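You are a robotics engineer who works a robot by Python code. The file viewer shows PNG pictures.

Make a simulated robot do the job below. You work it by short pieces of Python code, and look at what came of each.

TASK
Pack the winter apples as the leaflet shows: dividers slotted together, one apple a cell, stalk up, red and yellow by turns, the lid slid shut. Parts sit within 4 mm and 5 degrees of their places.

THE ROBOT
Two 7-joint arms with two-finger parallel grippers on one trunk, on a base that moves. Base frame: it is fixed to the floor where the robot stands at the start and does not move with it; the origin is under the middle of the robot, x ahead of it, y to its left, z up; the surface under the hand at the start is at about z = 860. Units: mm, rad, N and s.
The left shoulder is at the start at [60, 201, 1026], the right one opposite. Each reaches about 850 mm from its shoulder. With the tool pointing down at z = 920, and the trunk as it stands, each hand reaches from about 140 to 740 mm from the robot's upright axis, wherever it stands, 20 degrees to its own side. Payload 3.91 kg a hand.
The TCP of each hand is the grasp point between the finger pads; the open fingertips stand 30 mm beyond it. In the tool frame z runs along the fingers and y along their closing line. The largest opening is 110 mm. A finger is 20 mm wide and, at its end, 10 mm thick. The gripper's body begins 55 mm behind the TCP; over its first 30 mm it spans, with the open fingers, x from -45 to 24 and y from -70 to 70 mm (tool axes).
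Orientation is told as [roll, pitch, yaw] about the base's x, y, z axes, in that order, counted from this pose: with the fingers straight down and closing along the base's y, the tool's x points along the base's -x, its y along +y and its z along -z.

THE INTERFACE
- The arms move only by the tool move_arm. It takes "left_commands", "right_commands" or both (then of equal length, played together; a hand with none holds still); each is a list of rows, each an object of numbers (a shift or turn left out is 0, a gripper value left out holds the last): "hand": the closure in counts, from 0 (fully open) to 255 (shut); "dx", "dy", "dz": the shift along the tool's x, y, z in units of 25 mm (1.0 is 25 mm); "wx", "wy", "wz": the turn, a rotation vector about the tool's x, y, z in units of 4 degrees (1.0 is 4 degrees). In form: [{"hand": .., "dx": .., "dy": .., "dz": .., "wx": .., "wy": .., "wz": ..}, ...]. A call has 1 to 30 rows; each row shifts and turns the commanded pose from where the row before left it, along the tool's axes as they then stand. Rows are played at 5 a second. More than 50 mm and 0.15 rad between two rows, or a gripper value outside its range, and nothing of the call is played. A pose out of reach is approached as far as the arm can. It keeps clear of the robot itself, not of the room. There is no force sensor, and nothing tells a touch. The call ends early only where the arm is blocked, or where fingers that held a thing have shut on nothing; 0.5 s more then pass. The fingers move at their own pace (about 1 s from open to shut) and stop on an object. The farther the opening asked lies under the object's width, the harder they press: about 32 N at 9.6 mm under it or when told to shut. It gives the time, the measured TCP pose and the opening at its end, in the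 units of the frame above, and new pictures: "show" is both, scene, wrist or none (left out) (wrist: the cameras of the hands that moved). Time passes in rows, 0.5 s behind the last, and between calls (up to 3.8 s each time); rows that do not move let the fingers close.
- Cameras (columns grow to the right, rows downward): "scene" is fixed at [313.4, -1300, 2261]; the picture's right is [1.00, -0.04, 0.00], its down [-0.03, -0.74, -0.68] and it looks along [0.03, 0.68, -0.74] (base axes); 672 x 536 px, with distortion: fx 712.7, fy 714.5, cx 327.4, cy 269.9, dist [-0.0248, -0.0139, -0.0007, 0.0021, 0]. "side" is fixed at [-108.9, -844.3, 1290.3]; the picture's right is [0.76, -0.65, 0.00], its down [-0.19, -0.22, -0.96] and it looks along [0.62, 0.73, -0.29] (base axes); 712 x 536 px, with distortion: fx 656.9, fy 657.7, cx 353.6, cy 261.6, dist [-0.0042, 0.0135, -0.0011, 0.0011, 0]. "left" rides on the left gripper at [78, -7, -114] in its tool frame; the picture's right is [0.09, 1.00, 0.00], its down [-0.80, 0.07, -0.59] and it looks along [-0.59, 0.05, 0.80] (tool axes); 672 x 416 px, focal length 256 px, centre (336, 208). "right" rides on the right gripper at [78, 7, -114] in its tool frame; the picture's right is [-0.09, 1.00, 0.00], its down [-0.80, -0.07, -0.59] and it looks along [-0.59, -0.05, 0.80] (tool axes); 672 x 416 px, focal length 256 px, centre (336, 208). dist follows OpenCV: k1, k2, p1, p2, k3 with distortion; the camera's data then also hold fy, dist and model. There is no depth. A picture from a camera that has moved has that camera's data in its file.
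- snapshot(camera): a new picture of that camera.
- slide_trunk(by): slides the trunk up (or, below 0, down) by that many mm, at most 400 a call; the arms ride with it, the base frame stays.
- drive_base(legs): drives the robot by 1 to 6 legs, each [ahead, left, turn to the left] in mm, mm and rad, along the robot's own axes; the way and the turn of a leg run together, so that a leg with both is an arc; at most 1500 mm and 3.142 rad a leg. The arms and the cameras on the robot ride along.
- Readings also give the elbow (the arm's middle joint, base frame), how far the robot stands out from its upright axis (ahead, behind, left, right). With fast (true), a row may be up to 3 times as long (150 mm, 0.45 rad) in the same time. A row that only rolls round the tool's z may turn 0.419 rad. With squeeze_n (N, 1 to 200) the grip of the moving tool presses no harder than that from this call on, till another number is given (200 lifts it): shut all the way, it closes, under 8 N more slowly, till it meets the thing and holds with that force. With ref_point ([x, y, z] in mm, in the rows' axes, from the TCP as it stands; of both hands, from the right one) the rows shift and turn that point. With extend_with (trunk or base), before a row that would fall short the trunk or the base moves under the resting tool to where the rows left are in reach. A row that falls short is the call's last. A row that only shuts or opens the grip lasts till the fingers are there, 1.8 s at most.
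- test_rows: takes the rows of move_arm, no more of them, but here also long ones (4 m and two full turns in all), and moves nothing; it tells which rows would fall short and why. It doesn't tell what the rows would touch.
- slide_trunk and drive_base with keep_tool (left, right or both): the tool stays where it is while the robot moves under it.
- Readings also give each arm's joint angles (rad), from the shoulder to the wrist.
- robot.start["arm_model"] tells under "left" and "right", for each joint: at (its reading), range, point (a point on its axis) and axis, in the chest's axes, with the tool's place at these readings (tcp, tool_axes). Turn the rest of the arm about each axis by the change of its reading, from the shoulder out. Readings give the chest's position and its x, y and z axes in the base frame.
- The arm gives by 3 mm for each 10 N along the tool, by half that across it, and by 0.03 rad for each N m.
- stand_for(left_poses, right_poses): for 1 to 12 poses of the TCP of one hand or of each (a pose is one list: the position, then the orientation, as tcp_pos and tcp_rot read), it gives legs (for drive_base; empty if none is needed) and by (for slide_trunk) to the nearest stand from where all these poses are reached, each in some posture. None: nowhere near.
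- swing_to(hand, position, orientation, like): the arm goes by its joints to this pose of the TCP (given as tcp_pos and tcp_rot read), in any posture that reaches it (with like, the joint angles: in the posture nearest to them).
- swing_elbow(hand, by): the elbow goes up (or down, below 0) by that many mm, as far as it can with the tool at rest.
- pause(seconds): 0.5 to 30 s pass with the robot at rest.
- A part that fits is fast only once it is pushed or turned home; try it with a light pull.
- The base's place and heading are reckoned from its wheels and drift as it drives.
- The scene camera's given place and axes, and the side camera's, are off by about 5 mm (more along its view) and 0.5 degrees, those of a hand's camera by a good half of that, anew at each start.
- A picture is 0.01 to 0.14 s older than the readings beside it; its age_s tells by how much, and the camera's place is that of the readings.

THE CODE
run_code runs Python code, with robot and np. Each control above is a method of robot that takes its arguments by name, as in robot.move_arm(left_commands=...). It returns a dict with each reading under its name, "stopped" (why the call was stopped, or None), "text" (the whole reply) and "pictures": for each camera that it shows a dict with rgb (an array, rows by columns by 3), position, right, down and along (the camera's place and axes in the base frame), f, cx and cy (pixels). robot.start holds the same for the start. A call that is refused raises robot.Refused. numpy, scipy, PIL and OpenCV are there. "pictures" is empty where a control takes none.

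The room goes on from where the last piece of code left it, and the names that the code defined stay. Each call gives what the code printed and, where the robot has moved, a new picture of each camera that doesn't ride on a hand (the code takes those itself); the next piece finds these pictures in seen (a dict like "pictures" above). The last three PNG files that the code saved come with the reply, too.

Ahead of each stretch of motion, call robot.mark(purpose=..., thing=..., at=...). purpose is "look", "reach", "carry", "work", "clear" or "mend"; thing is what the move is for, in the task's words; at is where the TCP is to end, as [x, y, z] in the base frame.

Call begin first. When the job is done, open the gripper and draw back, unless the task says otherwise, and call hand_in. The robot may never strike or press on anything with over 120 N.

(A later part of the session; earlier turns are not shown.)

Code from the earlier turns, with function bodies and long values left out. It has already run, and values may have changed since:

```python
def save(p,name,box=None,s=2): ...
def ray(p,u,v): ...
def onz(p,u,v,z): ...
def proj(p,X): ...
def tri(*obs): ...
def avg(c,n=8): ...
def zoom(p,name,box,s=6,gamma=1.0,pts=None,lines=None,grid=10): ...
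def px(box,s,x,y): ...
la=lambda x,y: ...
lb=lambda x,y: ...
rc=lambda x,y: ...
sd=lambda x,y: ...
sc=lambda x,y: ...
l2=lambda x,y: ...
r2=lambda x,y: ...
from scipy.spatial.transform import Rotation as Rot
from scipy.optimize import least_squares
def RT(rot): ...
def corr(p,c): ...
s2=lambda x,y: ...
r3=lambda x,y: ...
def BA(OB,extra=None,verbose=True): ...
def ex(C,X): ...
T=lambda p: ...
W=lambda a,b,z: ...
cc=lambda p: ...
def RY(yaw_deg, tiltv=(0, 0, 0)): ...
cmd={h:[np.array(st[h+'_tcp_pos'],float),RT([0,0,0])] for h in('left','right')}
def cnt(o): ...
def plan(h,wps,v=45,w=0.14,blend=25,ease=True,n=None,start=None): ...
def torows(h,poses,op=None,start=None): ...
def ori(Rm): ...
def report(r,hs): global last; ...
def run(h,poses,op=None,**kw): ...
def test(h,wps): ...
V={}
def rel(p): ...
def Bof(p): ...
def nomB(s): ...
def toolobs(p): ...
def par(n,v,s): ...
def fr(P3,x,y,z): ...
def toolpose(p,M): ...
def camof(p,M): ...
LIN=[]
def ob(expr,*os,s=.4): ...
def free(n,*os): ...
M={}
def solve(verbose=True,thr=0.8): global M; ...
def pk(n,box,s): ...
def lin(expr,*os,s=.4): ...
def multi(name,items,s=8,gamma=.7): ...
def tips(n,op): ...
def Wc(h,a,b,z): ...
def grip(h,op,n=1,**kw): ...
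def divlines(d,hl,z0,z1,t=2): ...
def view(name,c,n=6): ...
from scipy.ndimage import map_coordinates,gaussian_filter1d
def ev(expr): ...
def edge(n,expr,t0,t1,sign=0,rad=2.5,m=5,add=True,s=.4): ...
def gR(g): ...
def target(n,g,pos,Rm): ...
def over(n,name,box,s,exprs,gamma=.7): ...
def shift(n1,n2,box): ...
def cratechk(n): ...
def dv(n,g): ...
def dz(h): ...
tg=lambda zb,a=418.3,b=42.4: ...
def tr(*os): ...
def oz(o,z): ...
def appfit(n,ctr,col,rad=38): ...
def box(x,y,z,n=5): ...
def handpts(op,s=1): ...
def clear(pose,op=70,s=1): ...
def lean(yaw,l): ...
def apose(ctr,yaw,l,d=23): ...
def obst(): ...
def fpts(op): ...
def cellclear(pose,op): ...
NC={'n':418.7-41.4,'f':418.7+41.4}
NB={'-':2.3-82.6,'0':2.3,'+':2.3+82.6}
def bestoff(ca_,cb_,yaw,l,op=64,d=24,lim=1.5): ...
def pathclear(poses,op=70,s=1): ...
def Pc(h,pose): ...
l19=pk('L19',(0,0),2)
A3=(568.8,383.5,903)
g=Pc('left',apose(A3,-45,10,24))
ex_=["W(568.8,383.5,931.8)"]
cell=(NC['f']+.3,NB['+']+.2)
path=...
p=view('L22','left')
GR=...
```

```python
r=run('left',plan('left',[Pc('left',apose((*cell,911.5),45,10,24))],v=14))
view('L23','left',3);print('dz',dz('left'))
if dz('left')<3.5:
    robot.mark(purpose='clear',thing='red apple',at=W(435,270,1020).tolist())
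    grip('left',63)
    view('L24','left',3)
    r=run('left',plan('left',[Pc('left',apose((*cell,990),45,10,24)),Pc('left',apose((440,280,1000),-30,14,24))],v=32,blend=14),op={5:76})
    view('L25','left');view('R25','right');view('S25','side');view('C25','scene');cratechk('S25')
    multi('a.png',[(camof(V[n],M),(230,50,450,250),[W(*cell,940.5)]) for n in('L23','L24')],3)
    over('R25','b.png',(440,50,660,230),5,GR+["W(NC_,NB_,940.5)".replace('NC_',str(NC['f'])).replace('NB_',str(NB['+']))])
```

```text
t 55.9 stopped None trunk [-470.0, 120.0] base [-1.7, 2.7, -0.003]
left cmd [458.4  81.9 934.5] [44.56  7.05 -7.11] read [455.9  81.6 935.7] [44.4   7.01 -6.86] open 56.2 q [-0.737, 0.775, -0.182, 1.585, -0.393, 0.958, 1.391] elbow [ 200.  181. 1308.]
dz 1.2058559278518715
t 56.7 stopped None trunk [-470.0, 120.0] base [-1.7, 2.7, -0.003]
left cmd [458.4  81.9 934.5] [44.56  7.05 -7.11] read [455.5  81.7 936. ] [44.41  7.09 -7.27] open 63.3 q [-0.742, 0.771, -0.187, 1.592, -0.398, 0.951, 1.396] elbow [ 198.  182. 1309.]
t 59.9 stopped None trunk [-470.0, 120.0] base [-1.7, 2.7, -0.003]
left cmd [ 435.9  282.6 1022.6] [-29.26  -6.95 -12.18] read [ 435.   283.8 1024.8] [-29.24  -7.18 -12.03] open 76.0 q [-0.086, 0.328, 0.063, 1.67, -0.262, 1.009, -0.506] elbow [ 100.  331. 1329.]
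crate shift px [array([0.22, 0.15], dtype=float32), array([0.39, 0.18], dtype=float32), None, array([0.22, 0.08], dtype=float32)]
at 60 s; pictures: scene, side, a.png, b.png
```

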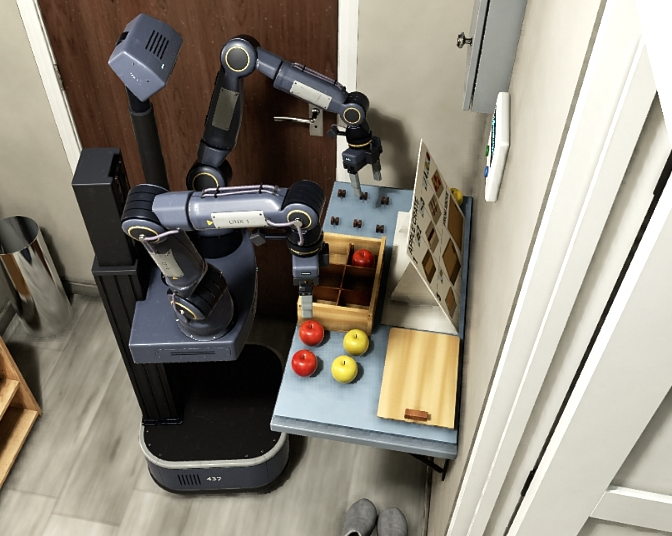

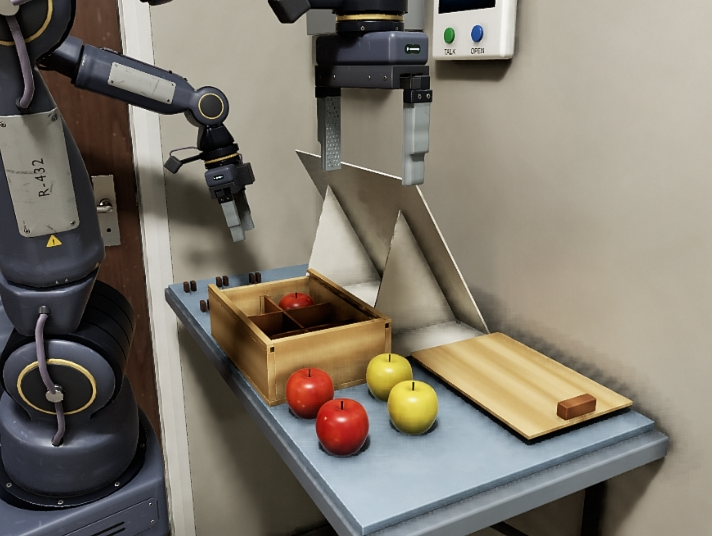

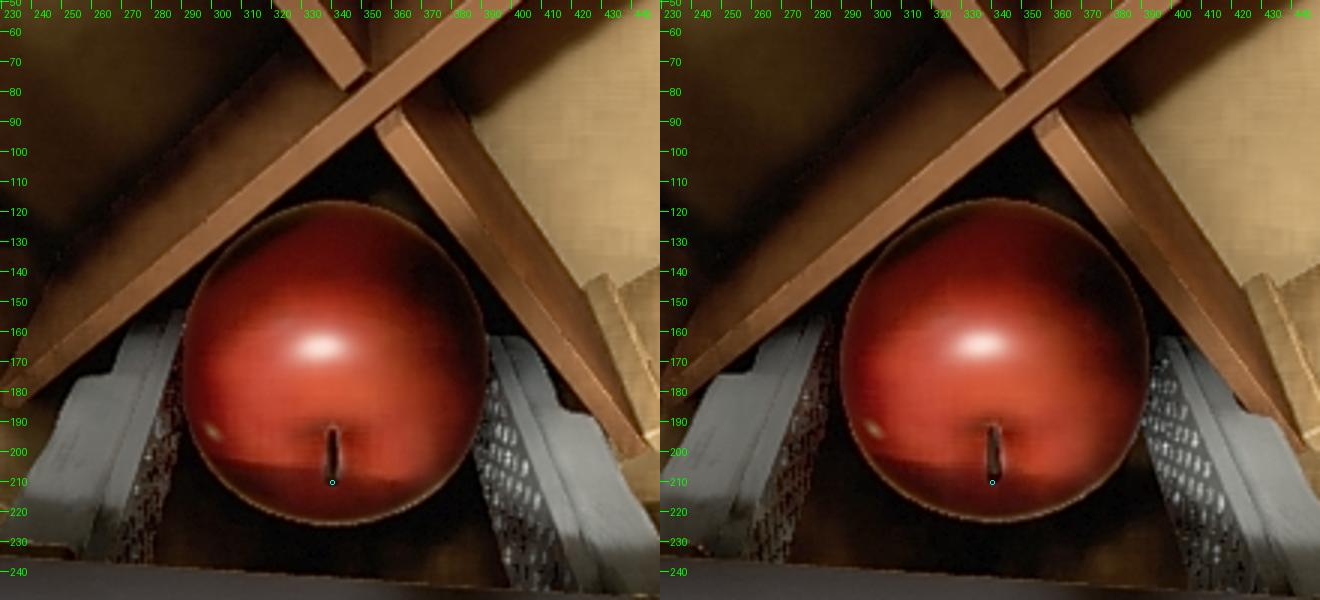

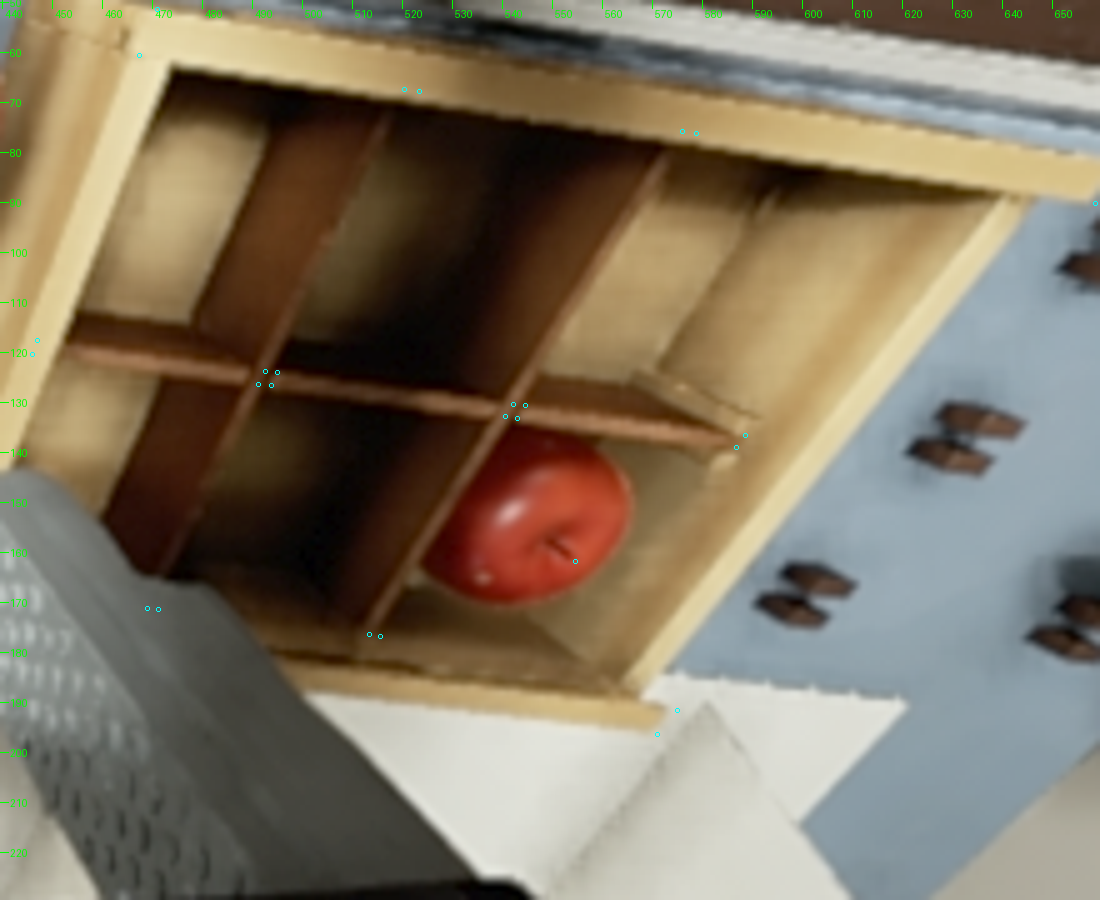

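```python
AP={'Y2':(478.7,-178,903),'R2':(369,-167.7,903),'R1':(368.3,-257.3,903),'Y1':(463.5,-257.9,903)}
pre=Pc('right',apose(AP['Y2'],-65,-6,24+75))
test('right',[pre,Pc('right',apose(AP['Y2'],-65,-6,24)),pre,apose((377,85,1003),-45,-6,24),apose((377,85,912),-45,-6,24),apose((377,85,1003),-45,-6,24),apose((369,-168,1003),-75,-6,24),apose(AP['R2'],-75,-6,24)])
path=plan('right',[pre],v=42);print(len(path),pathclear(path,76,-1))
robot.mark(purpose='reach',thing='yellow apple',at=apose(AP['Y2'],-65,-6,24)[0].tolist())
r=run('right',path,op=76)
p=view('R26','right');view('S26','side');rel(p)
over('R26','a.png',(0,0,672,416),2,GR+["[W(*k) for k in (stalkR1,stalkR2,stalkY1,stalkY2,lid_nr,lid_fr)]"],.8)
for k in AP: print(k,appfit('R26',AP[k],k[0].lower()))
```

```text
every row is in reach
12 {'leaf': 71, 'back': 185, 'left': 663}
t 63.4 stopped None trunk [-470.0, 120.0] base [-1.7, 2.7, -0.003]
right cmd [ 484.2 -186.9 1001.2] [-64.88   5.44   2.54] read [ 481.5 -187.  1002.8] [-64.91   5.32   2.55] open 76.1 q [0.424, 0.274, 0.396, 1.709, -0.379, 1.216, 1.457] elbow [ 214. -309. 1319.]
cam in cmd [  79.8    4.6 -114.7] [-0.0873  0.9962 -0.0004] [-0.5935 -0.0518  0.8033]
Y2 (array([ 480.1, -179.1,   28.6]), 0.61)
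R2 (array([ 369.8, -167.6,   29. ]), 0.68)
R1 (array([ 369.6, -257.4,   28.5]), 0.88)
Y1 (array([ 466. , -263. ,   24.7]), 0.54)
at 63 s; pictures: scene, side, a.png
```

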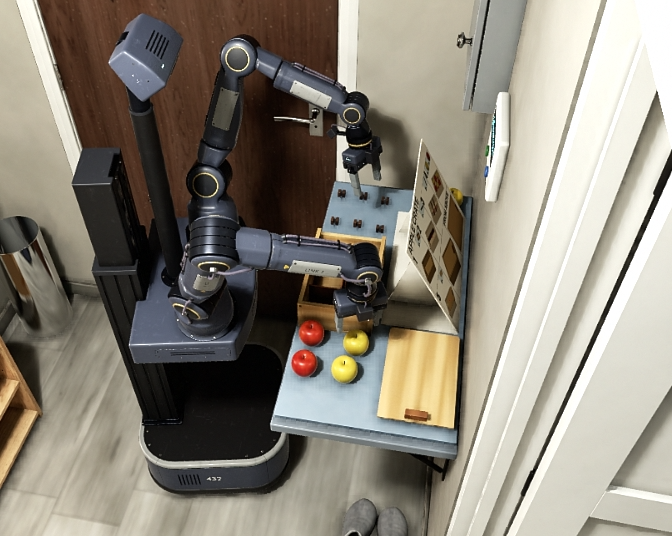

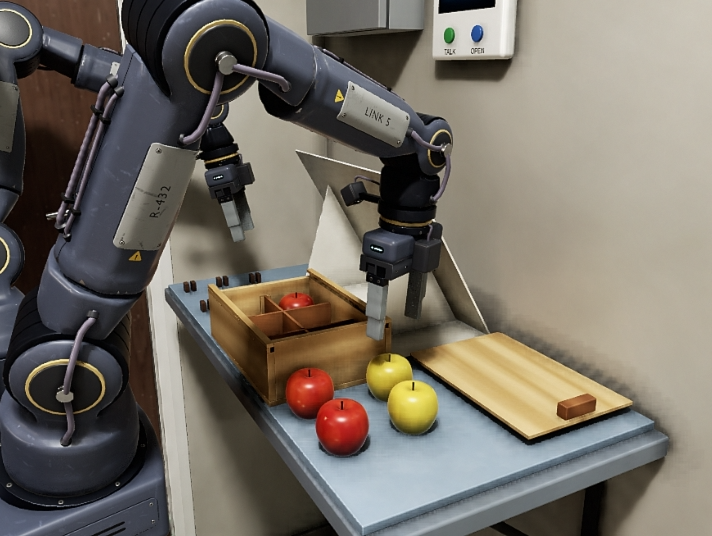

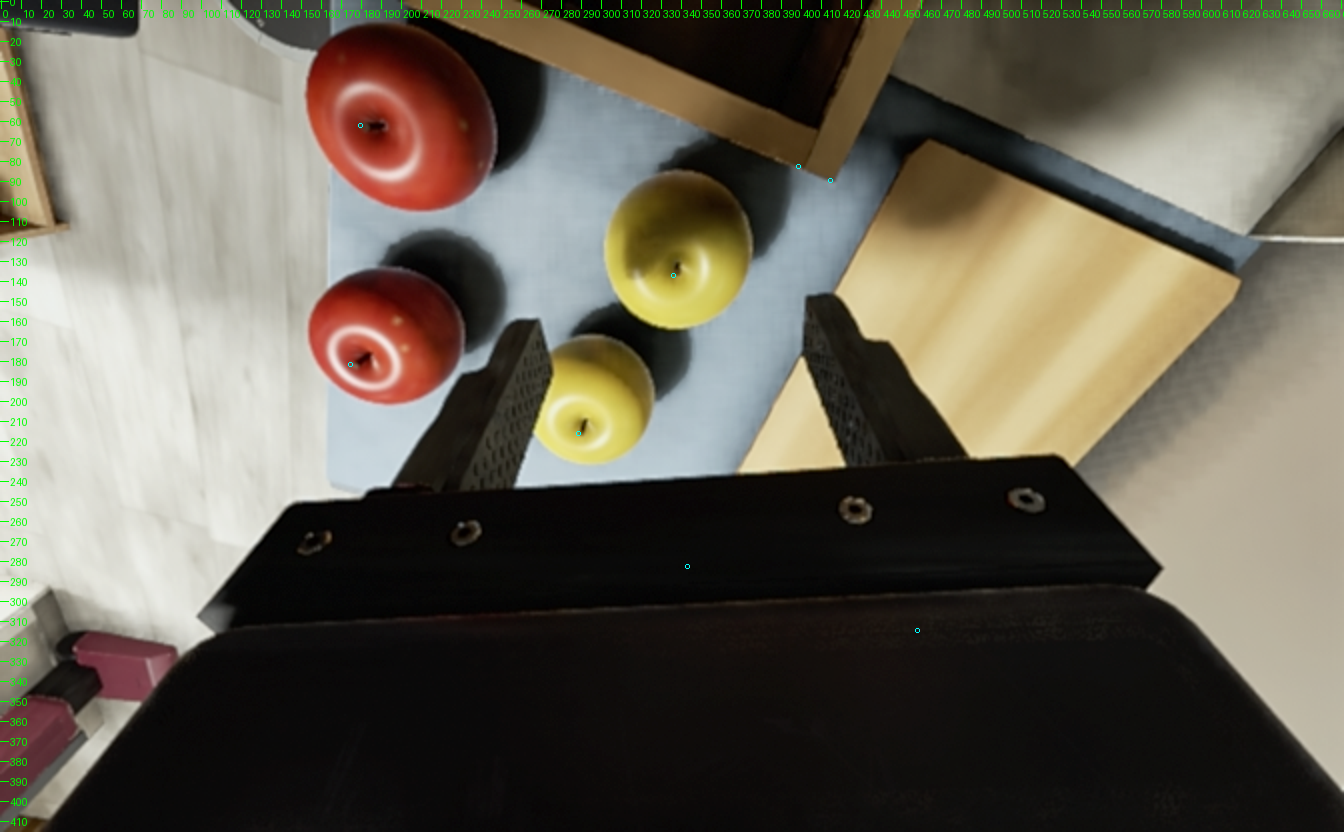

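```python
r26=pk('R26',(0,0),2)
ob('W(*stalkR2)',r26(364,126));ob('W(*stalkR1)',r26(354,364));ob('W(*stalkY2)',r26(676,275));ob('W(*stalkY1)',r26(581,433));ob('fr(crate,hw,-hl,zt)',r26(833,182))
edge('R26','fr(crate,-hw,-hl,zt),fr(crate,hw,-hl,zt)',.45,.9,rad=3)
solve(['off_right','v_R26','cam_right','stalkY2','stalkY1','stalkR1','stalkR2'],thr=1.6)
OFF={'left':M['off_left'].copy(),'right':M['off_right']+M['v_R26'][:3]};print(T(OFF['right']))
def Pc(h,pose): return (pose[0]-OFF[h],pose[1])
def ap(h,c,yaw,l,up=0): return Pc(h,apose((c[0],c[1],c[2]+up),yaw,l,24))
h='right'
r=run(h,plan(h,[ap(h,AP['Y2'],-65,-6)],v=25))
view('R27',h,3)
grip(h,0,squeeze_n=14)
view('R28',h,3)
cell=(NC['n']-.3,NB['+'],911.5)
robot.mark(purpose='carry',thing='yellow apple',at=apose(cell,-45,-6,24)[0].tolist())
if last['right_opening']>50:
    r=run(h,plan(h,[ap(h,AP['Y2'],-65,-6,112),ap(h,cell,-45,-6,100),ap(h,cell,-45,-6,62)],v=36,blend=16))
p=view('R29',h);view('S29','side');rel(p)
multi('a.png',[(camof(V[n],M),(250,80,430,250),[W(*M['stalkY2'])]) for n in('R27','R28')],3)
over('R29','b.png',(100,0,600,260),3,GR,.6)
```

```text
R26 fr(crate,-hw,-hl,zt),fr(crate,hw,-hl,zt) [1.5 1.5 1.  0.9 1.5]
cam_right [ 0.83  1.62  6.51 -0.54 -0.4   0.08] +- [0.1 0.4 0.5 0.1 0.  0. ]
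off_right [-1.45 -0.09  0.48] +- [0.3 0.3 0.3]
stalkR1 [ 367.81 -257.55  930.62] +- [0.4 0.4 0.7]
stalkR2 [ 369.01 -167.24  932.04] +- [0.4 0.3 0.7]
stalkY1 [ 463.52 -257.47  931.31] +- [0.4 0.4 0.8]
stalkY2 [ 478.85 -177.84  932.86] +- [0.4 0.4 0.8]
v_R26 [-0.49  0.42  0.51 -0.1   0.01 -0.01] +- [0.3 0.3 0.4 0.1 0.1 0.1]
  res fr(crate,hw,-hl,z0) R0 [-1.5  0.7]
  res fr(crate,-hw,-hl,zt) R5 [2.  0.6]
[-1.96068971 -0.09549215  0.99458657]
t 64.6 stopped None trunk [-470.0, 120.0] base [-1.7, 2.7, -0.003]
right cmd [ 481.7 -180.2  925.9] [-64.88   5.44   2.54] read [ 478.9 -180.   927. ] [-64.9    5.28   2.66] open 76.1 q [0.457, 0.391, 0.384, 1.822, -0.473, 1.004, 1.524] elbow [ 250. -315. 1299.]
t 66.0 stopped None trunk [-470.0, 120.0] base [-1.7, 2.7, -0.003]
right cmd [ 481.7 -180.2  925.9] [-64.88   5.44   2.54] read [ 478.6 -180.   927.2] [-64.95   5.25   2.7 ] open 58.8 q [0.457, 0.393, 0.384, 1.82, -0.471, 1.009, 1.524] elbow [ 250. -315. 1299.]
t 69.2 stopped None trunk [-470.0, 120.0] base [-1.7, 2.7, -0.003]
right cmd [380.7  83.2 996.4] [-44.84   4.24   4.25] read [379.7  83.7 997.2] [-45.05   4.27   4.17] open 58.7 q [-0.155, 0.578, 0.611, 1.731, -0.515, 1.201, 1.997] elbow [ 298. -213. 1301.]
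cam in cmd [  80.3    7.2 -114.2] [-0.0926  0.9957 -0.0023] [-0.5914 -0.0532  0.8047]
at 69 s; pictures: scene, side, a.png, b.png
```

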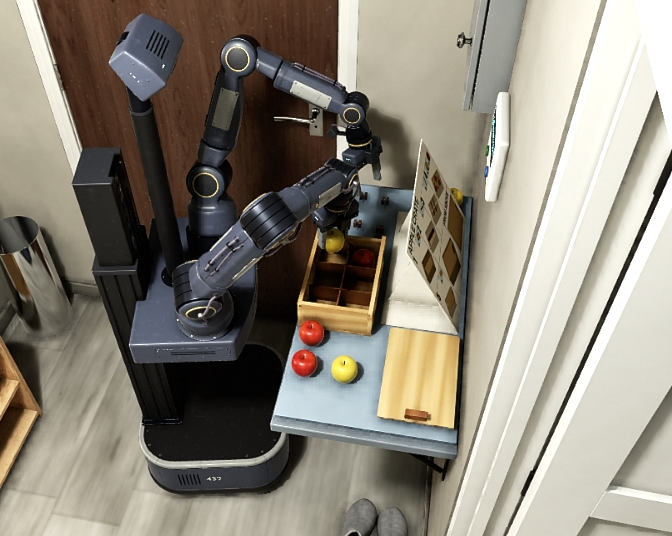

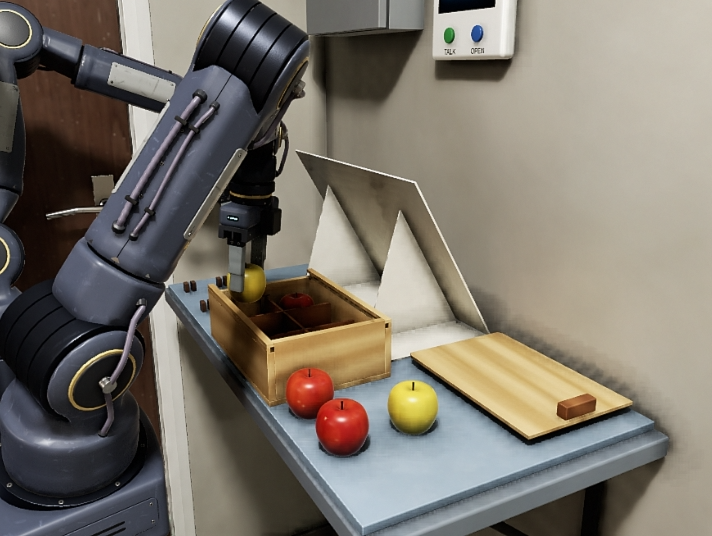

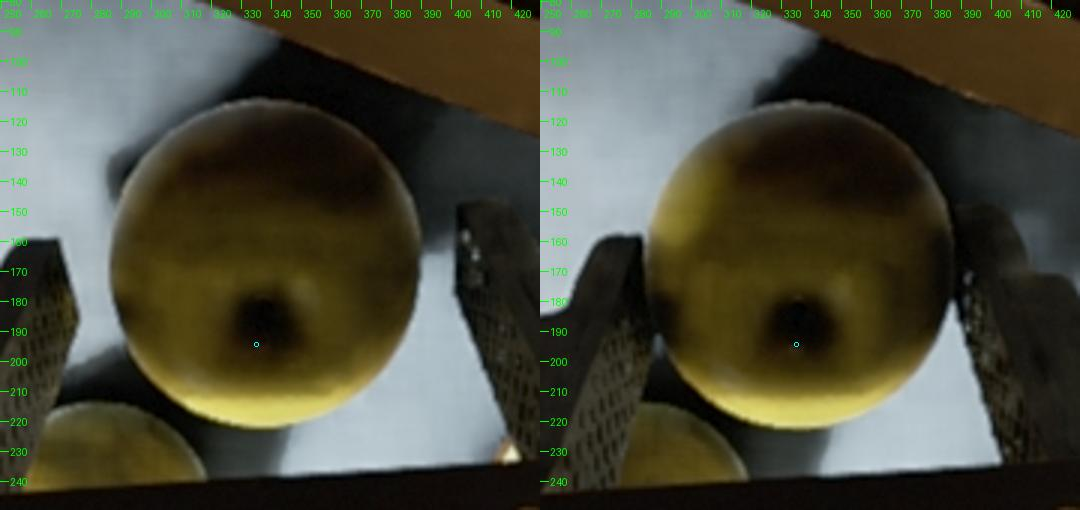

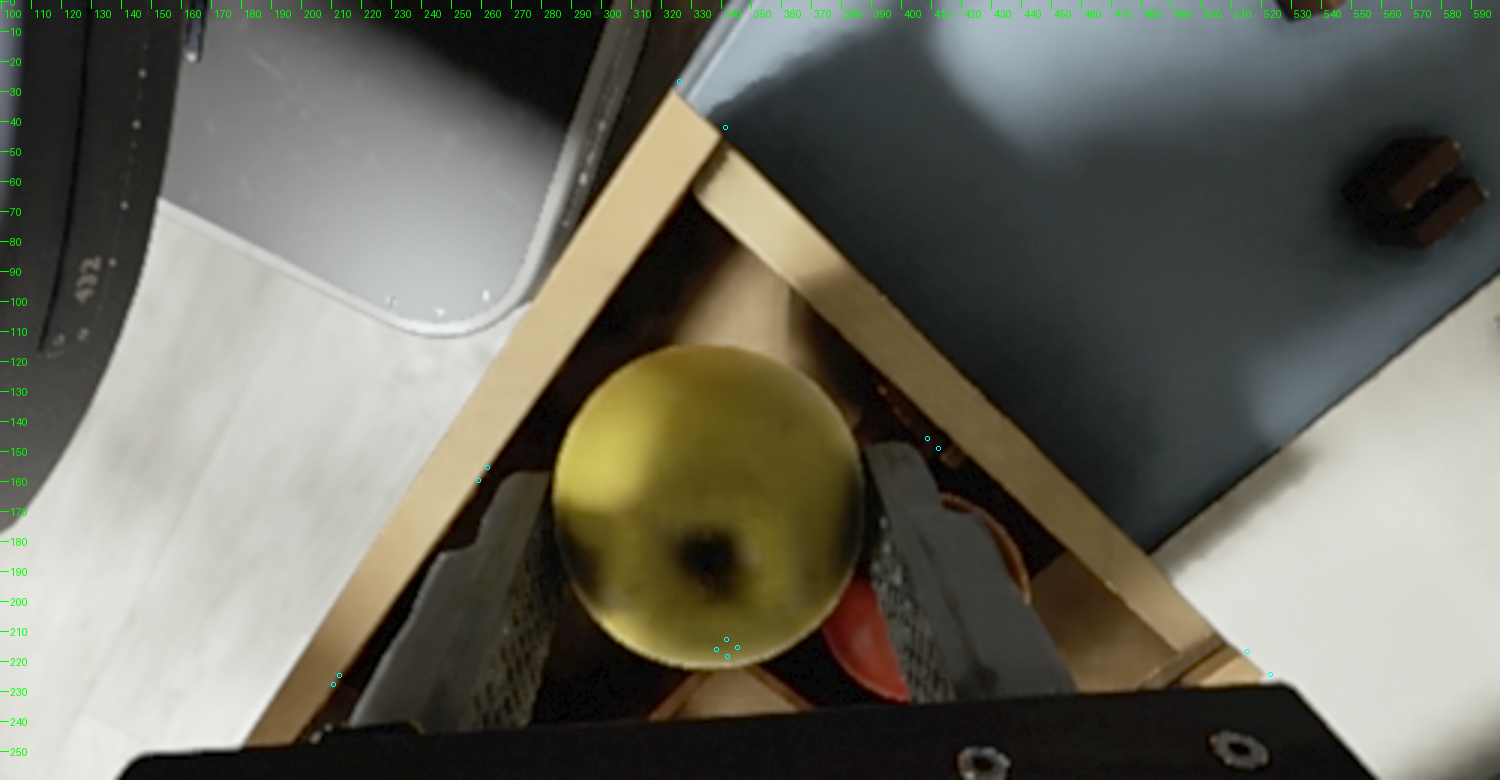

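```python
def locate(n,items,sig=(2,2,.7,.002,.002,.003)):
    p=V[n];Xs=[ev(e) for e,_ in items];sig=np.array(sig)
    def f(x):
        m=dict(M);m['v_'+n]=x*sig;c=camof(p,m)
        return np.concatenate([x]+[(proj(c,X_)[0]-o[1:])/.5 for X_,(_,o) in zip(Xs,items)])
    s=least_squares(f,np.zeros(6));M['v_'+n]=s.x*sig
    print(n,'offset',T(M['off_'+p['cam']]+M['v_'+n][:3]).round(2),np.degrees(M['v_'+n][3:]).round(2),'res',(s.fun[6:]*.5).round(1))
    return M['off_'+p['cam']]+M['v_'+n][:3]
q=pk('R29',(100,0),3)
o_pick=OFF['right'].copy()+W(-.8,-.2,0)
OFF['right']=locate('R29',[('fr(crate,-hw,hl,zt)',q(675,89)),('fr(crate,-hw+lip,hl,zt)',q(722,133)),('fr(crate,hw-lip,hl,zt)',q(1241,654))])
o_place=OFF['right'].copy()
r=run(h,plan(h,[ap(h,cell,-45,-6,57),ap(h,cell,-45,-6)],v=14,blend=0))
view('R30',h,3);print('dz',dz(h))
if dz(h)<3.5:
    robot.mark(purpose='clear',thing='yellow apple',at=W(380,85,1030).tolist())
    grip(h,64)
    view('R31',h,3)
    w1=ap(h,cell,-45,-6,85);OFF['right']=o_pick
    robot.mark(purpose='reach',thing='red apple',at=apose(AP['R2'],-75,-6,24)[0].tolist())
    path=plan(h,[w1,ap(h,AP['R2'],-75,-6,95),ap(h,AP['R2'],-75,-6)],v=34,blend=16);print([round(float(cellclear(k,74)),1) for k in path])
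    r=run(h,path,op={4:74})
    view('R32',h,3);view('S32','side');cratechk('S32')
    multi('a.png',[(camof(V[n],M),(230,50,450,250),[W(*cell[:2],940.5),W(*M['stalkR2'])]) for n in('R30','R31','R32')],2.2)
    over('S32','b.png',(200,250,450,470),5,[])
```

```text
R29 offset [-1.39  0.74  0.98] [ 0.01 -0.03  0.06] res [ 0.1 -0.3 -0.2  0.4  0.2  0.1]
t 71.1 stopped None trunk [-470.0, 120.0] base [-1.7, 2.7, -0.003]
right cmd [380.2  82.4 934.4] [-44.84   4.24   4.25] read [378.5  81.4 935.9] [-45.05   4.27   4.17] open 58.7 q [-0.155, 0.661, 0.538, 1.822, -0.59, 1.03, 2.032] elbow [ 318. -199. 1286.]
dz 1.5118035674955763
t 72.0 stopped None trunk [-470.0, 120.0] base [-1.7, 2.7, -0.003]
right cmd [380.2  82.4 934.4] [-44.84   4.24   4.25] read [378.2  81.8 935.6] [-45.05   4.27   4.17] open 63.8 q [-0.157, 0.663, 0.538, 1.82, -0.59, 1.03, 2.032] elbow [ 318. -197. 1288.]
[-2.0, -0.3, 15.4, 28.6, 28.8, 29.0, 29.2, 29.4, 29.6, 29.8, 27.3, 14.0, 14.0, 14.0, 14.0]
t 75.5 stopped None trunk [-470.0, 120.0] base [-1.7, 2.7, -0.003]
right cmd [ 372.4 -169.8  925.9] [-74.92   5.79   1.56] read [ 370.2 -169.9  927.4] [-74.86   5.74   1.61] open 74.8 q [0.368, 0.115, 0.29, 2.215, -0.379, 0.836, 1.705] elbow [ 167. -301. 1335.]
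crate shift px [None, array([-5.98, -2.94], dtype=float32), array([1.63, 1.97], dtype=float32), array([-0.23, -0.06], dtype=float32)]
at 75 s; pictures: scene, side, a.png, b.png
```

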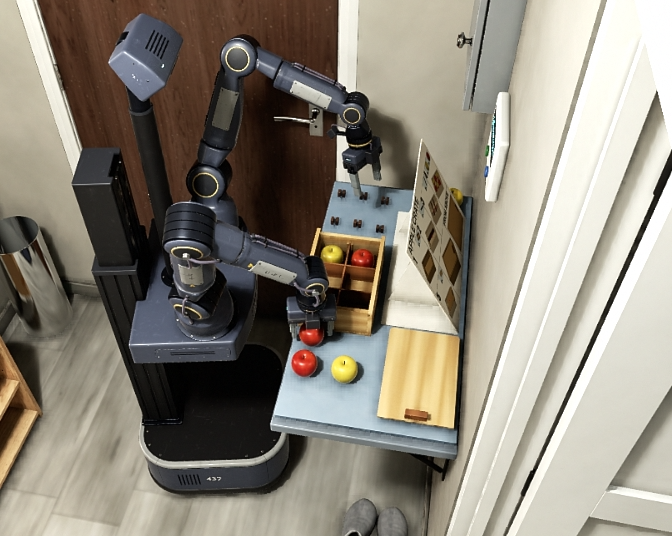

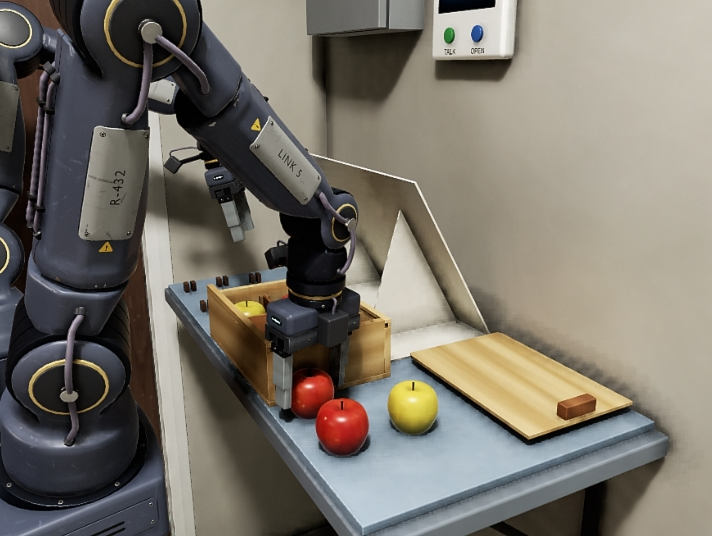

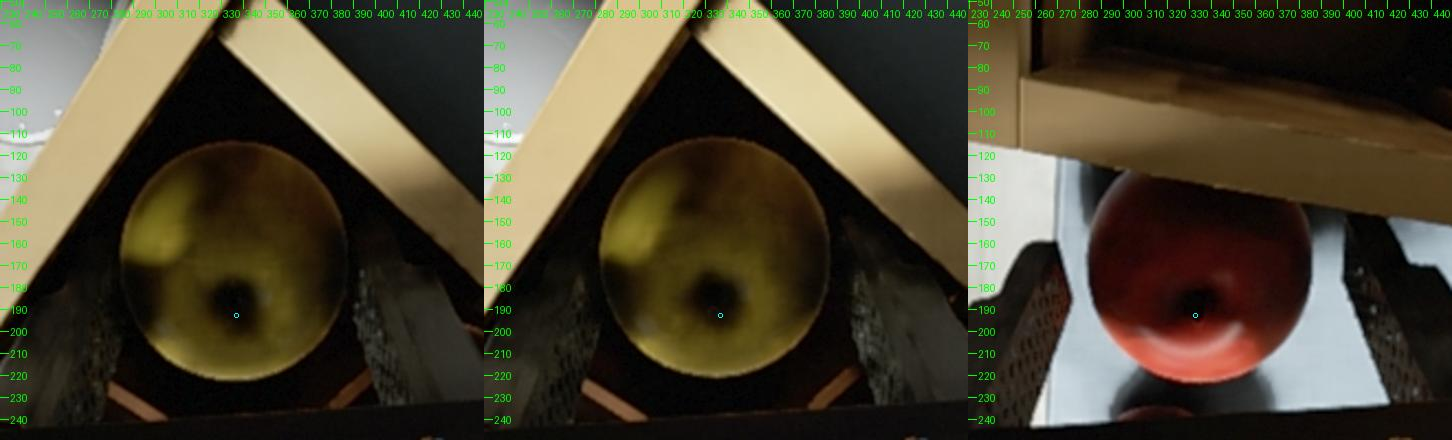

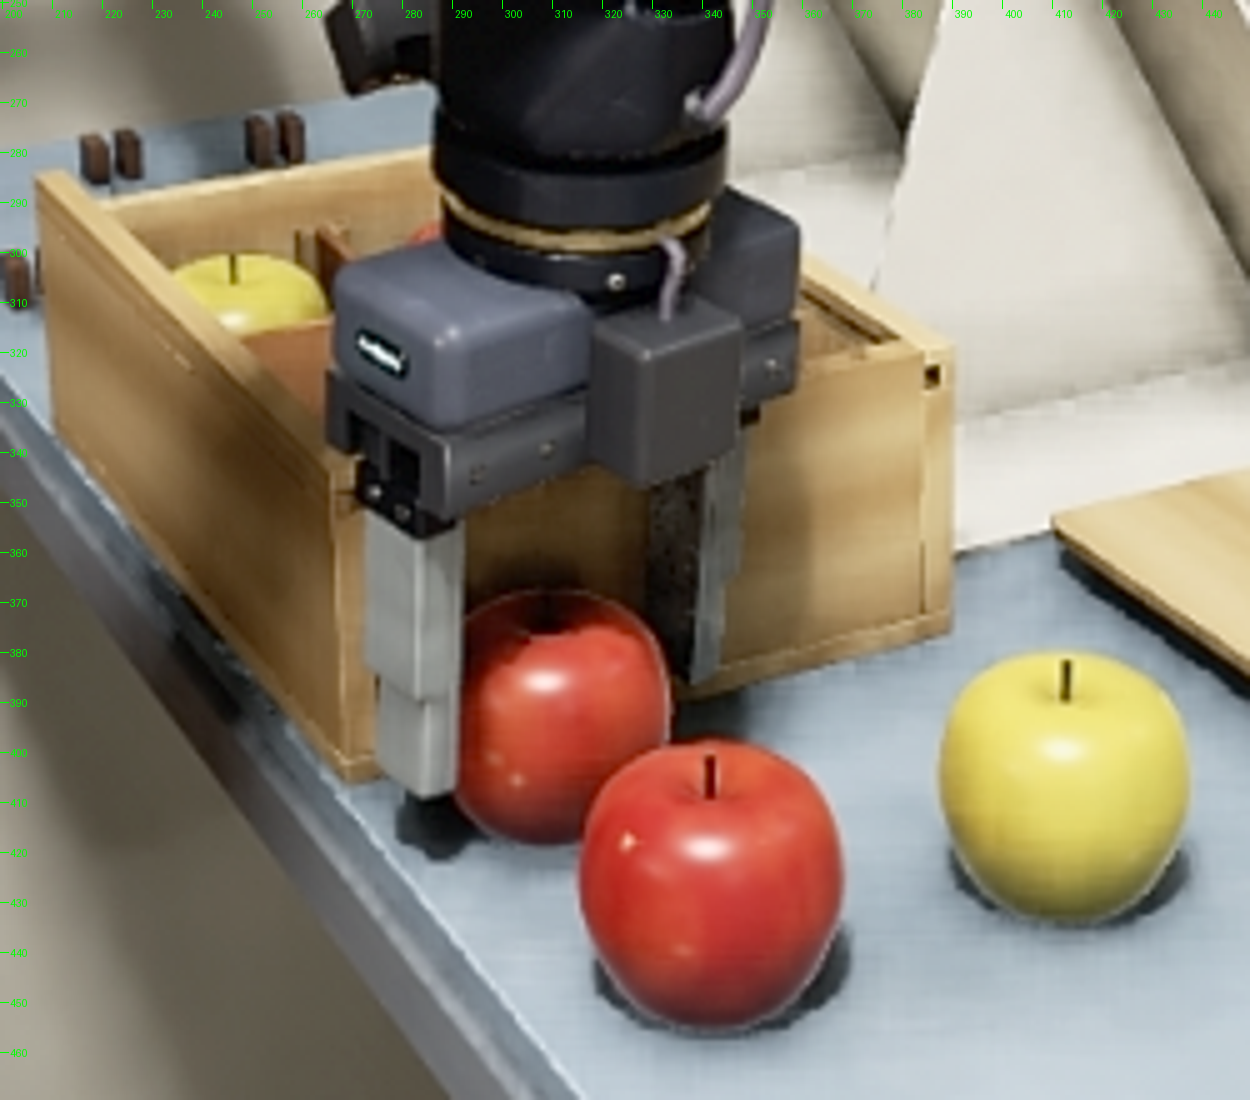

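```python
import io,contextlib
def eoff(n,expr,t0,t1,rad=2.2,m=5):
    k=len(LIN)
    with contextlib.redirect_stdout(io.StringIO()): edge(n,expr,t0,t1,rad=rad,m=m)
    if len(LIN)==k: return None
    return LIN.pop()[3]
CE={'side':[('fr(crate,-hw,hl,z0),fr(crate,-hw,hl,zt)',.15,.9),('fr(crate,hw,-hl,z0),fr(crate,hw,-hl,zt)',.55,.9),('fr(crate,-hw,-hl,z0),fr(crate,-hw,hl,z0)',.05,.3),('fr(crate,-hw,-hl,z0),fr(crate,-hw,hl,z0)',.75,.95),('fr(crate,hw,-hl,zt),fr(crate,hw,hl,zt)',.05,.25)],
 'scene':[('fr(crate,hw,-hl,zt),fr(crate,hw,hl,zt)',.1,.4),('fr(crate,hw,-hl,zt),fr(crate,hw,hl,zt)',.6,.9),('fr(crate,-hw,hl,ze),fr(crate,hw,hl,ze)',.25,.8),('fr(crate,-hw,-hl,z0),fr(crate,hw,-hl,z0)',.55,.6)]}
def cm(n):
    out=[]
    for e,t0,t1 in CE[V[n]['cam']]:
        uv=eoff(n,e,t0,t1)
        if uv is None: out.append(np.nan);continue
        q=proj(camof(V[n],M),ev(e));d=q[1]-q[0];d/=np.linalg.norm(d);out.append(np.median((uv-q[0])@[-d[1],d[0]]))
    return np.array(out).round(2)
view('C32','scene')
for n in('S0','S9','S19','S25','S26','S29','S32','C0','C9','C19','C25','C32'): print(n,cm(n))
over('R32','a.png',(130,0,600,260),3,GR,.6)
```

```text
S0 [-0.4  -0.1  -1.61 -1.4  -0.2 ]
S9 [-0.4 -0.1 -1.6 -1.3 -0.2]
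S19 [-0.2  -0.05 -1.6  -1.2  -0.2 ]
S25 [-0.2  -0.05 -1.6  -1.3  -0.2 ]
S26 [-0.2  -0.   -0.61 -0.7  -0.2 ]
S29 [-0.2   0.1  -1.31 -0.7  -0.2 ]
S32 [-1.1  -0.3  -1.21 -1.2  -0.5 ]
C0 [ 0.3   0.3   0.2  -1.79]
C9 [0.3  0.3  0.3  1.01]
C19 [0.1  0.3  0.4  1.01]
C25 [0.1  0.3  0.4  1.01]
C32 [-0.1  -0.1   0.4   0.51]
at 75 s; pictures: a.png
```

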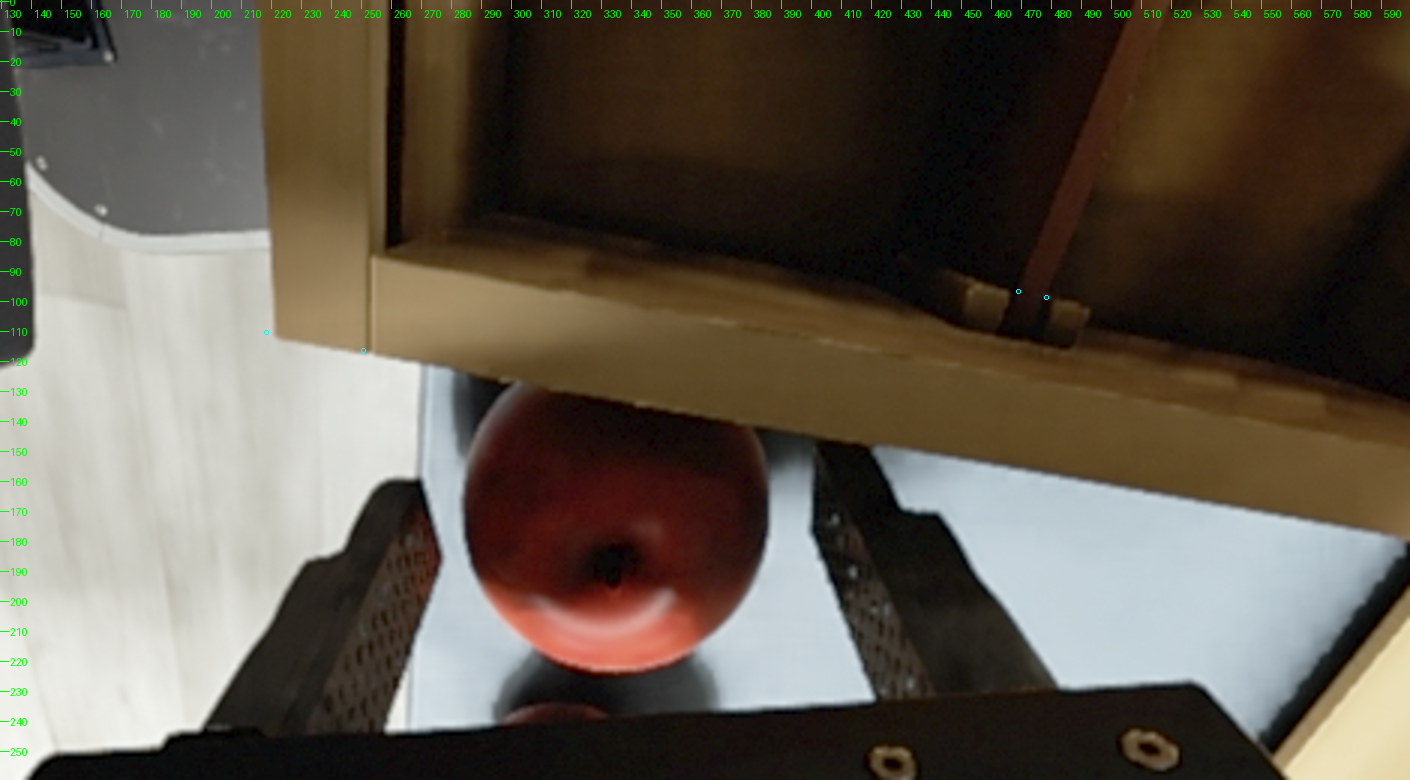

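```python
def plan(h,wps,v=45,w=0.14,blend=25,ease=True,start=None):
    p0,Rr=start or cmd[h];ps=[p0];Rs=[Rr];dc=[]
    for wp in wps:
        p,Rn=wp[:2];vv=wp[2] if len(wp)>2 else v
        pa,Ra=ps[-1],Rs[-1];rv=Rot.from_matrix(Ra.T@Rn).as_rotvec()
        c=max(np.linalg.norm(p-pa)/vv,np.linalg.norm(rv)/w,1e-3);m=max(2,int(c*vv))
        for t in np.linspace(0,1,m+1)[1:]:
            ps.append(pa+(p-pa)*t);Rs.append(Ra@Rot.from_rotvec(rv*t).as_matrix());dc.append(c/m)
    ps=np.array(ps);N=len(ps);dc=np.array(dc);dc=np.maximum(dc,gaussian_filter1d(dc,12,mode='nearest'));cost=np.r_[0,np.cumsum(dc)]
    if blend and len(wps)>1:
        q=ps.copy()
        for i in range(N):
            k=min(int(blend),i,N-1-i);q[i]=ps[i-k:i+k+1].mean(0)
        ps=q
    tot=cost[-1]
    for m in range(1,200):
        i=np.arange(m);sp=np.minimum(1,np.minimum((i+1)/2.5,(m-i)/3.)) if ease else np.ones(m)
        if sp.sum()>=tot: break
    s=np.cumsum(sp)/sp.sum()*tot;out=[]
    for x in np.interp(s,cost,np.arange(N)):
        i=min(int(x),N-2);t=x-i
        out.append((ps[i]*(1-t)+ps[i+1]*t,Rs[i]@Rot.from_rotvec(Rot.from_matrix(Rs[i].T@Rs[i+1]).as_rotvec()*t).as_matrix()))
    return out
crate0=M['crate'].copy();M['crate']=np.array([418.1,2.2,0.03])
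def cellp(x,y): return (*T(fr(M['crate'],x,y,0))[:2],911.5)
grip(h,0)
view('R33',h,3)
cell=cellp(-41.4+.4,-.5)
robot.mark(purpose='carry',thing='red apple',at=apose(cell,-45,-6,24)[0].tolist())
if last['right_opening']>50:
    w1=ap(h,(369,-170,903),-75,-6,108);OFF['right']=(o_pick+o_place)/2
    r=run(h,plan(h,[w1,ap(h,cell,-45,-6,100),ap(h,cell,-45,-6,60)],v=34,blend=14))
p=view('R34',h);view('S34','side');rel(p)
GR=["[fr(crate,x,y,931) for x in (-2.8,1.3) for y in(-117,-44,-40,38.2,42.3,117)]","[fr(crate,x,y,zt) for x in(-hw,hw,-hw+lip,hw-lip) for y in(-hl,-80,-40,0,40,80,hl)]"]
over('R34','b.png',(100,0,600,260),3,GR,.6)
```

```text
t 77.1 stopped None trunk [-470.0, 120.0] base [-1.7, 2.7, -0.003]
right cmd [ 372.4 -169.8  925.9] [-74.92   5.79   1.56] read [ 370.2 -169.6  927.2] [-74.77   5.76   1.33] open 58.8 q [0.367, 0.115, 0.288, 2.217, -0.38, 0.833, 1.707] elbow [ 167. -301. 1335.]
t 79.9 stopped None trunk [-470.0, 120.0] base [-1.7, 2.7, -0.003]
right cmd [381.   -0.3 994.4] [-44.84   4.24   4.25] read [378.7   0.6 995.7] [-45.     4.59   4.17] open 58.6 q [0.04, 0.379, 0.602, 1.904, -0.442, 1.148, 1.792] elbow [ 248. -265. 1317.]
cam in cmd [  79.6    5.7 -115.8] [-0.09    0.996  -0.0039] [-0.5898 -0.05    0.8061]
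at 80 s; pictures: scene, side, b.png
```

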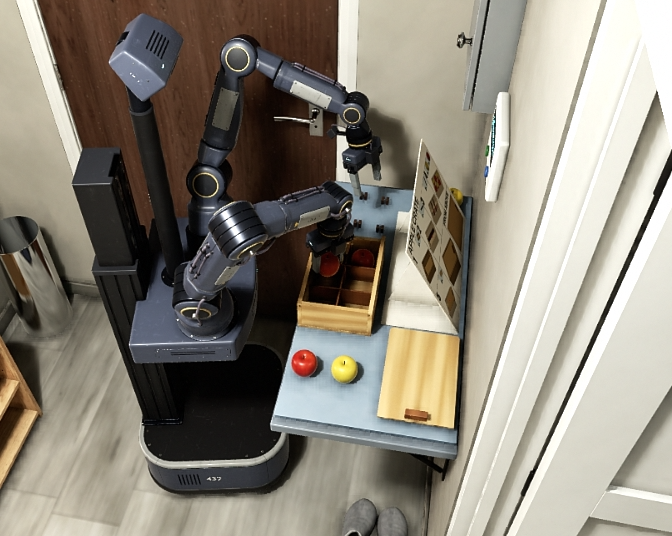

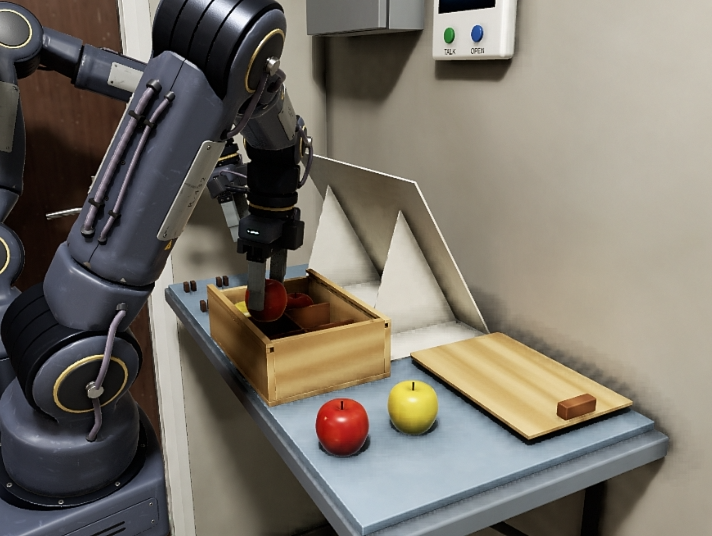

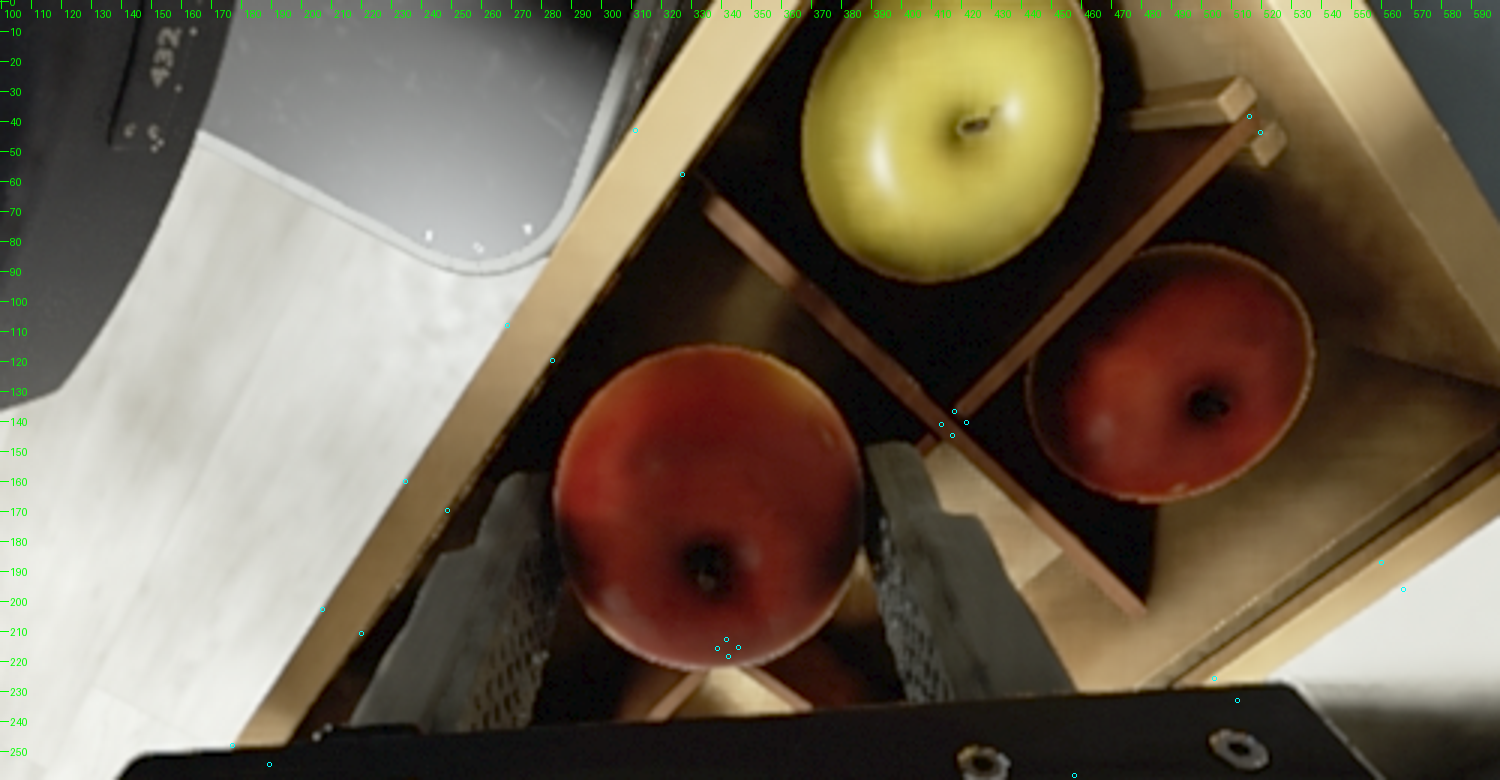

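```python
def locate(n,items=(),edges=(),sig=(2,2,.7,.002,.002,.003),rad=3):
    p=V[n];Xs=[ev(e) for e,_ in items];sig=np.array(sig)
    Es=[(ev(e),eoff(n,e,t0,t1,rad)) for e,t0,t1 in edges];Es=[e for e in Es if e[1] is not None]
    def f(x):
        m=dict(M);m['v_'+n]=x*sig;c=camof(p,m);res=[x]+[(proj(c,X_)[0]-o[1:])/.5 for X_,(_,o) in zip(Xs,items)]
        for AB,uv in Es:
            q=proj(c,AB);d=q[1]-q[0];d/=np.linalg.norm(d);res.append((uv-q[0])@[-d[1],d[0]]/.5)
        return np.concatenate(res)
    s=least_squares(f,np.zeros(6),loss='soft_l1',f_scale=2);M['v_'+n]=s.x*sig
    print(n,'offset',T(M['off_'+p['cam']]+M['v_'+n][:3]).round(2),np.degrees(T(M['v_'+n][3:])).round(2),'res',(s.fun[6:]*.5).round(1))
    return M['off_'+p['cam']]+M['v_'+n][:3]
NO='fr(crate,-hw,-hl,zt),fr(crate,-hw,hl,zt)';FO='fr(crate,hw,-hl,zt),fr(crate,hw,hl,zt)';EO='fr(crate,-hw,hl,ze),fr(crate,hw,hl,ze)';CO='fr(crate,-hw,-hl,zt),fr(crate,hw,-hl,zt)'
o=locate('R34',edges=[(NO,.25,.65),(FO,.7,.86),(EO,.62,.7)])
print(appfit('R34',[377,85,911.5],'y'),appfit('R34',[460,85,911.5],'r'),cellp(-41.4,82.6),cellp(41.4,82.6))
q=pk('R34',(100,0),3);print(oz(q(985,122),940.5),oz(q(951,425),931),oz(q(712,205),931),oz(q(1138,608),931))
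```

```text
R34 offset [-1.01 -0.4   1.12] [ 0.03 -0.03 -0.15] res [ 0.1  0.   0.1  0.4 -0.4  0.1 -0.   0.1 -0.  -0.4]
(array([376. ,  83.5,  27.6]), 0.64) (array([466.8,  81.6,  22. ]), 0.66) (np.float64(376.65675641813425), np.float64(84.77831168905148), 911.5) (np.float64(459.4567450680894), np.float64(84.82166566569006), 911.5)
[375.4  84.1 940.5] [417.9  41.7 931. ] [345.   40.9 931. ] [494.2  40.6 931. ]
at 80 s; pictures: none, as the robot has not moved
```

```python
OFF['right']=o;o_place=o.copy();cell=(377.1,1.5,911.5)
r=run(h,plan(h,[ap(h,cell,-45,-6,55),ap(h,cell,-45,-6)],v=11,blend=0))
view('R35',h,3);print('dz',dz(h))
if dz(h)<3.5:
    robot.mark(purpose='clear',thing='red apple',at=W(380,2,1030).tolist())
    grip(h,63.4)
    view('R36',h,3)
    w0=(*ap(h,cell,-45,-6,35),12);w1=ap(h,cell,-45,-6,85);OFF['right']=o_pick
    robot.mark(purpose='reach',thing='red apple',at=apose(AP['R1'],-45,7,24)[0].tolist())
    path=plan(h,[w0,w1,ap(h,(369,-190,903),-45,4,93),ap(h,AP['R1'],-45,7,60),ap(h,AP['R1'],-45,7)],v=34,blend=16);cl=[round(float(cellclear(k,76)),1) for k in path];print(cl)
    r=run(h,path,op={int(np.argmax(np.array(cl)>12))+1:76})
    view('R37',h,3);view('S37','side');view('C37','scene');print(cm('S37'),cm('C37'))
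    multi('a.png',[(camof(V[n],M),(230,50,450,250),[W(*cell[:2],940.5),W(*M['stalkR1'])]) for n in('R35','R36','R37')],2.2)
```

```text
t 82.0 stopped None trunk [-470.0, 120.0] base [-1.7, 2.7, -0.003]
right cmd [379.9   0.1 934.3] [-44.84   4.24   4.25] read [377.3   1.4 934.9] [-45.     4.59   4.17] open 58.6 q [0.052, 0.483, 0.559, 1.997, -0.553, 0.979, 1.862] elbow [ 278. -259. 1305.]
dz 0.6469859211632638
t 83.0 stopped None trunk [-470.0, 120.0] base [-1.7, 2.7, -0.003]
right cmd [379.9   0.1 934.3] [-44.84   4.24   4.25] read [377.4   1.2 934.8] [-45.     4.59   4.17] open 63.8 q [0.052, 0.485, 0.559, 1.997, -0.553, 0.979, 1.861] elbow [ 278. -259. 1305.]
[-2.7, -2.7, -1.3, -1.3, 12.8, 28.5, 28.7, 28.9, 29.0, 28.7, 26.8, 43.0, 68.3, 74.7, 74.7, 74.7]
t 86.6 stopped None trunk [-470.0, 120.0] base [-1.7, 2.7, -0.003]
right cmd [ 369.  -254.9  925.8] [-44.79  -4.94  -4.96] read [ 366.  -253.5  927.8] [-44.88  -4.38  -4.95] open 75.8 q [0.48, -0.002, 0.206, 2.281, -0.611, 0.763, 1.147] elbow [ 127. -295. 1344.]
[-0.8 -0.4 -1.5 -0.9 -0.8] [-0.2  -0.1   0.5   0.81]
at 87 s; pictures: scene, side, a.png
```

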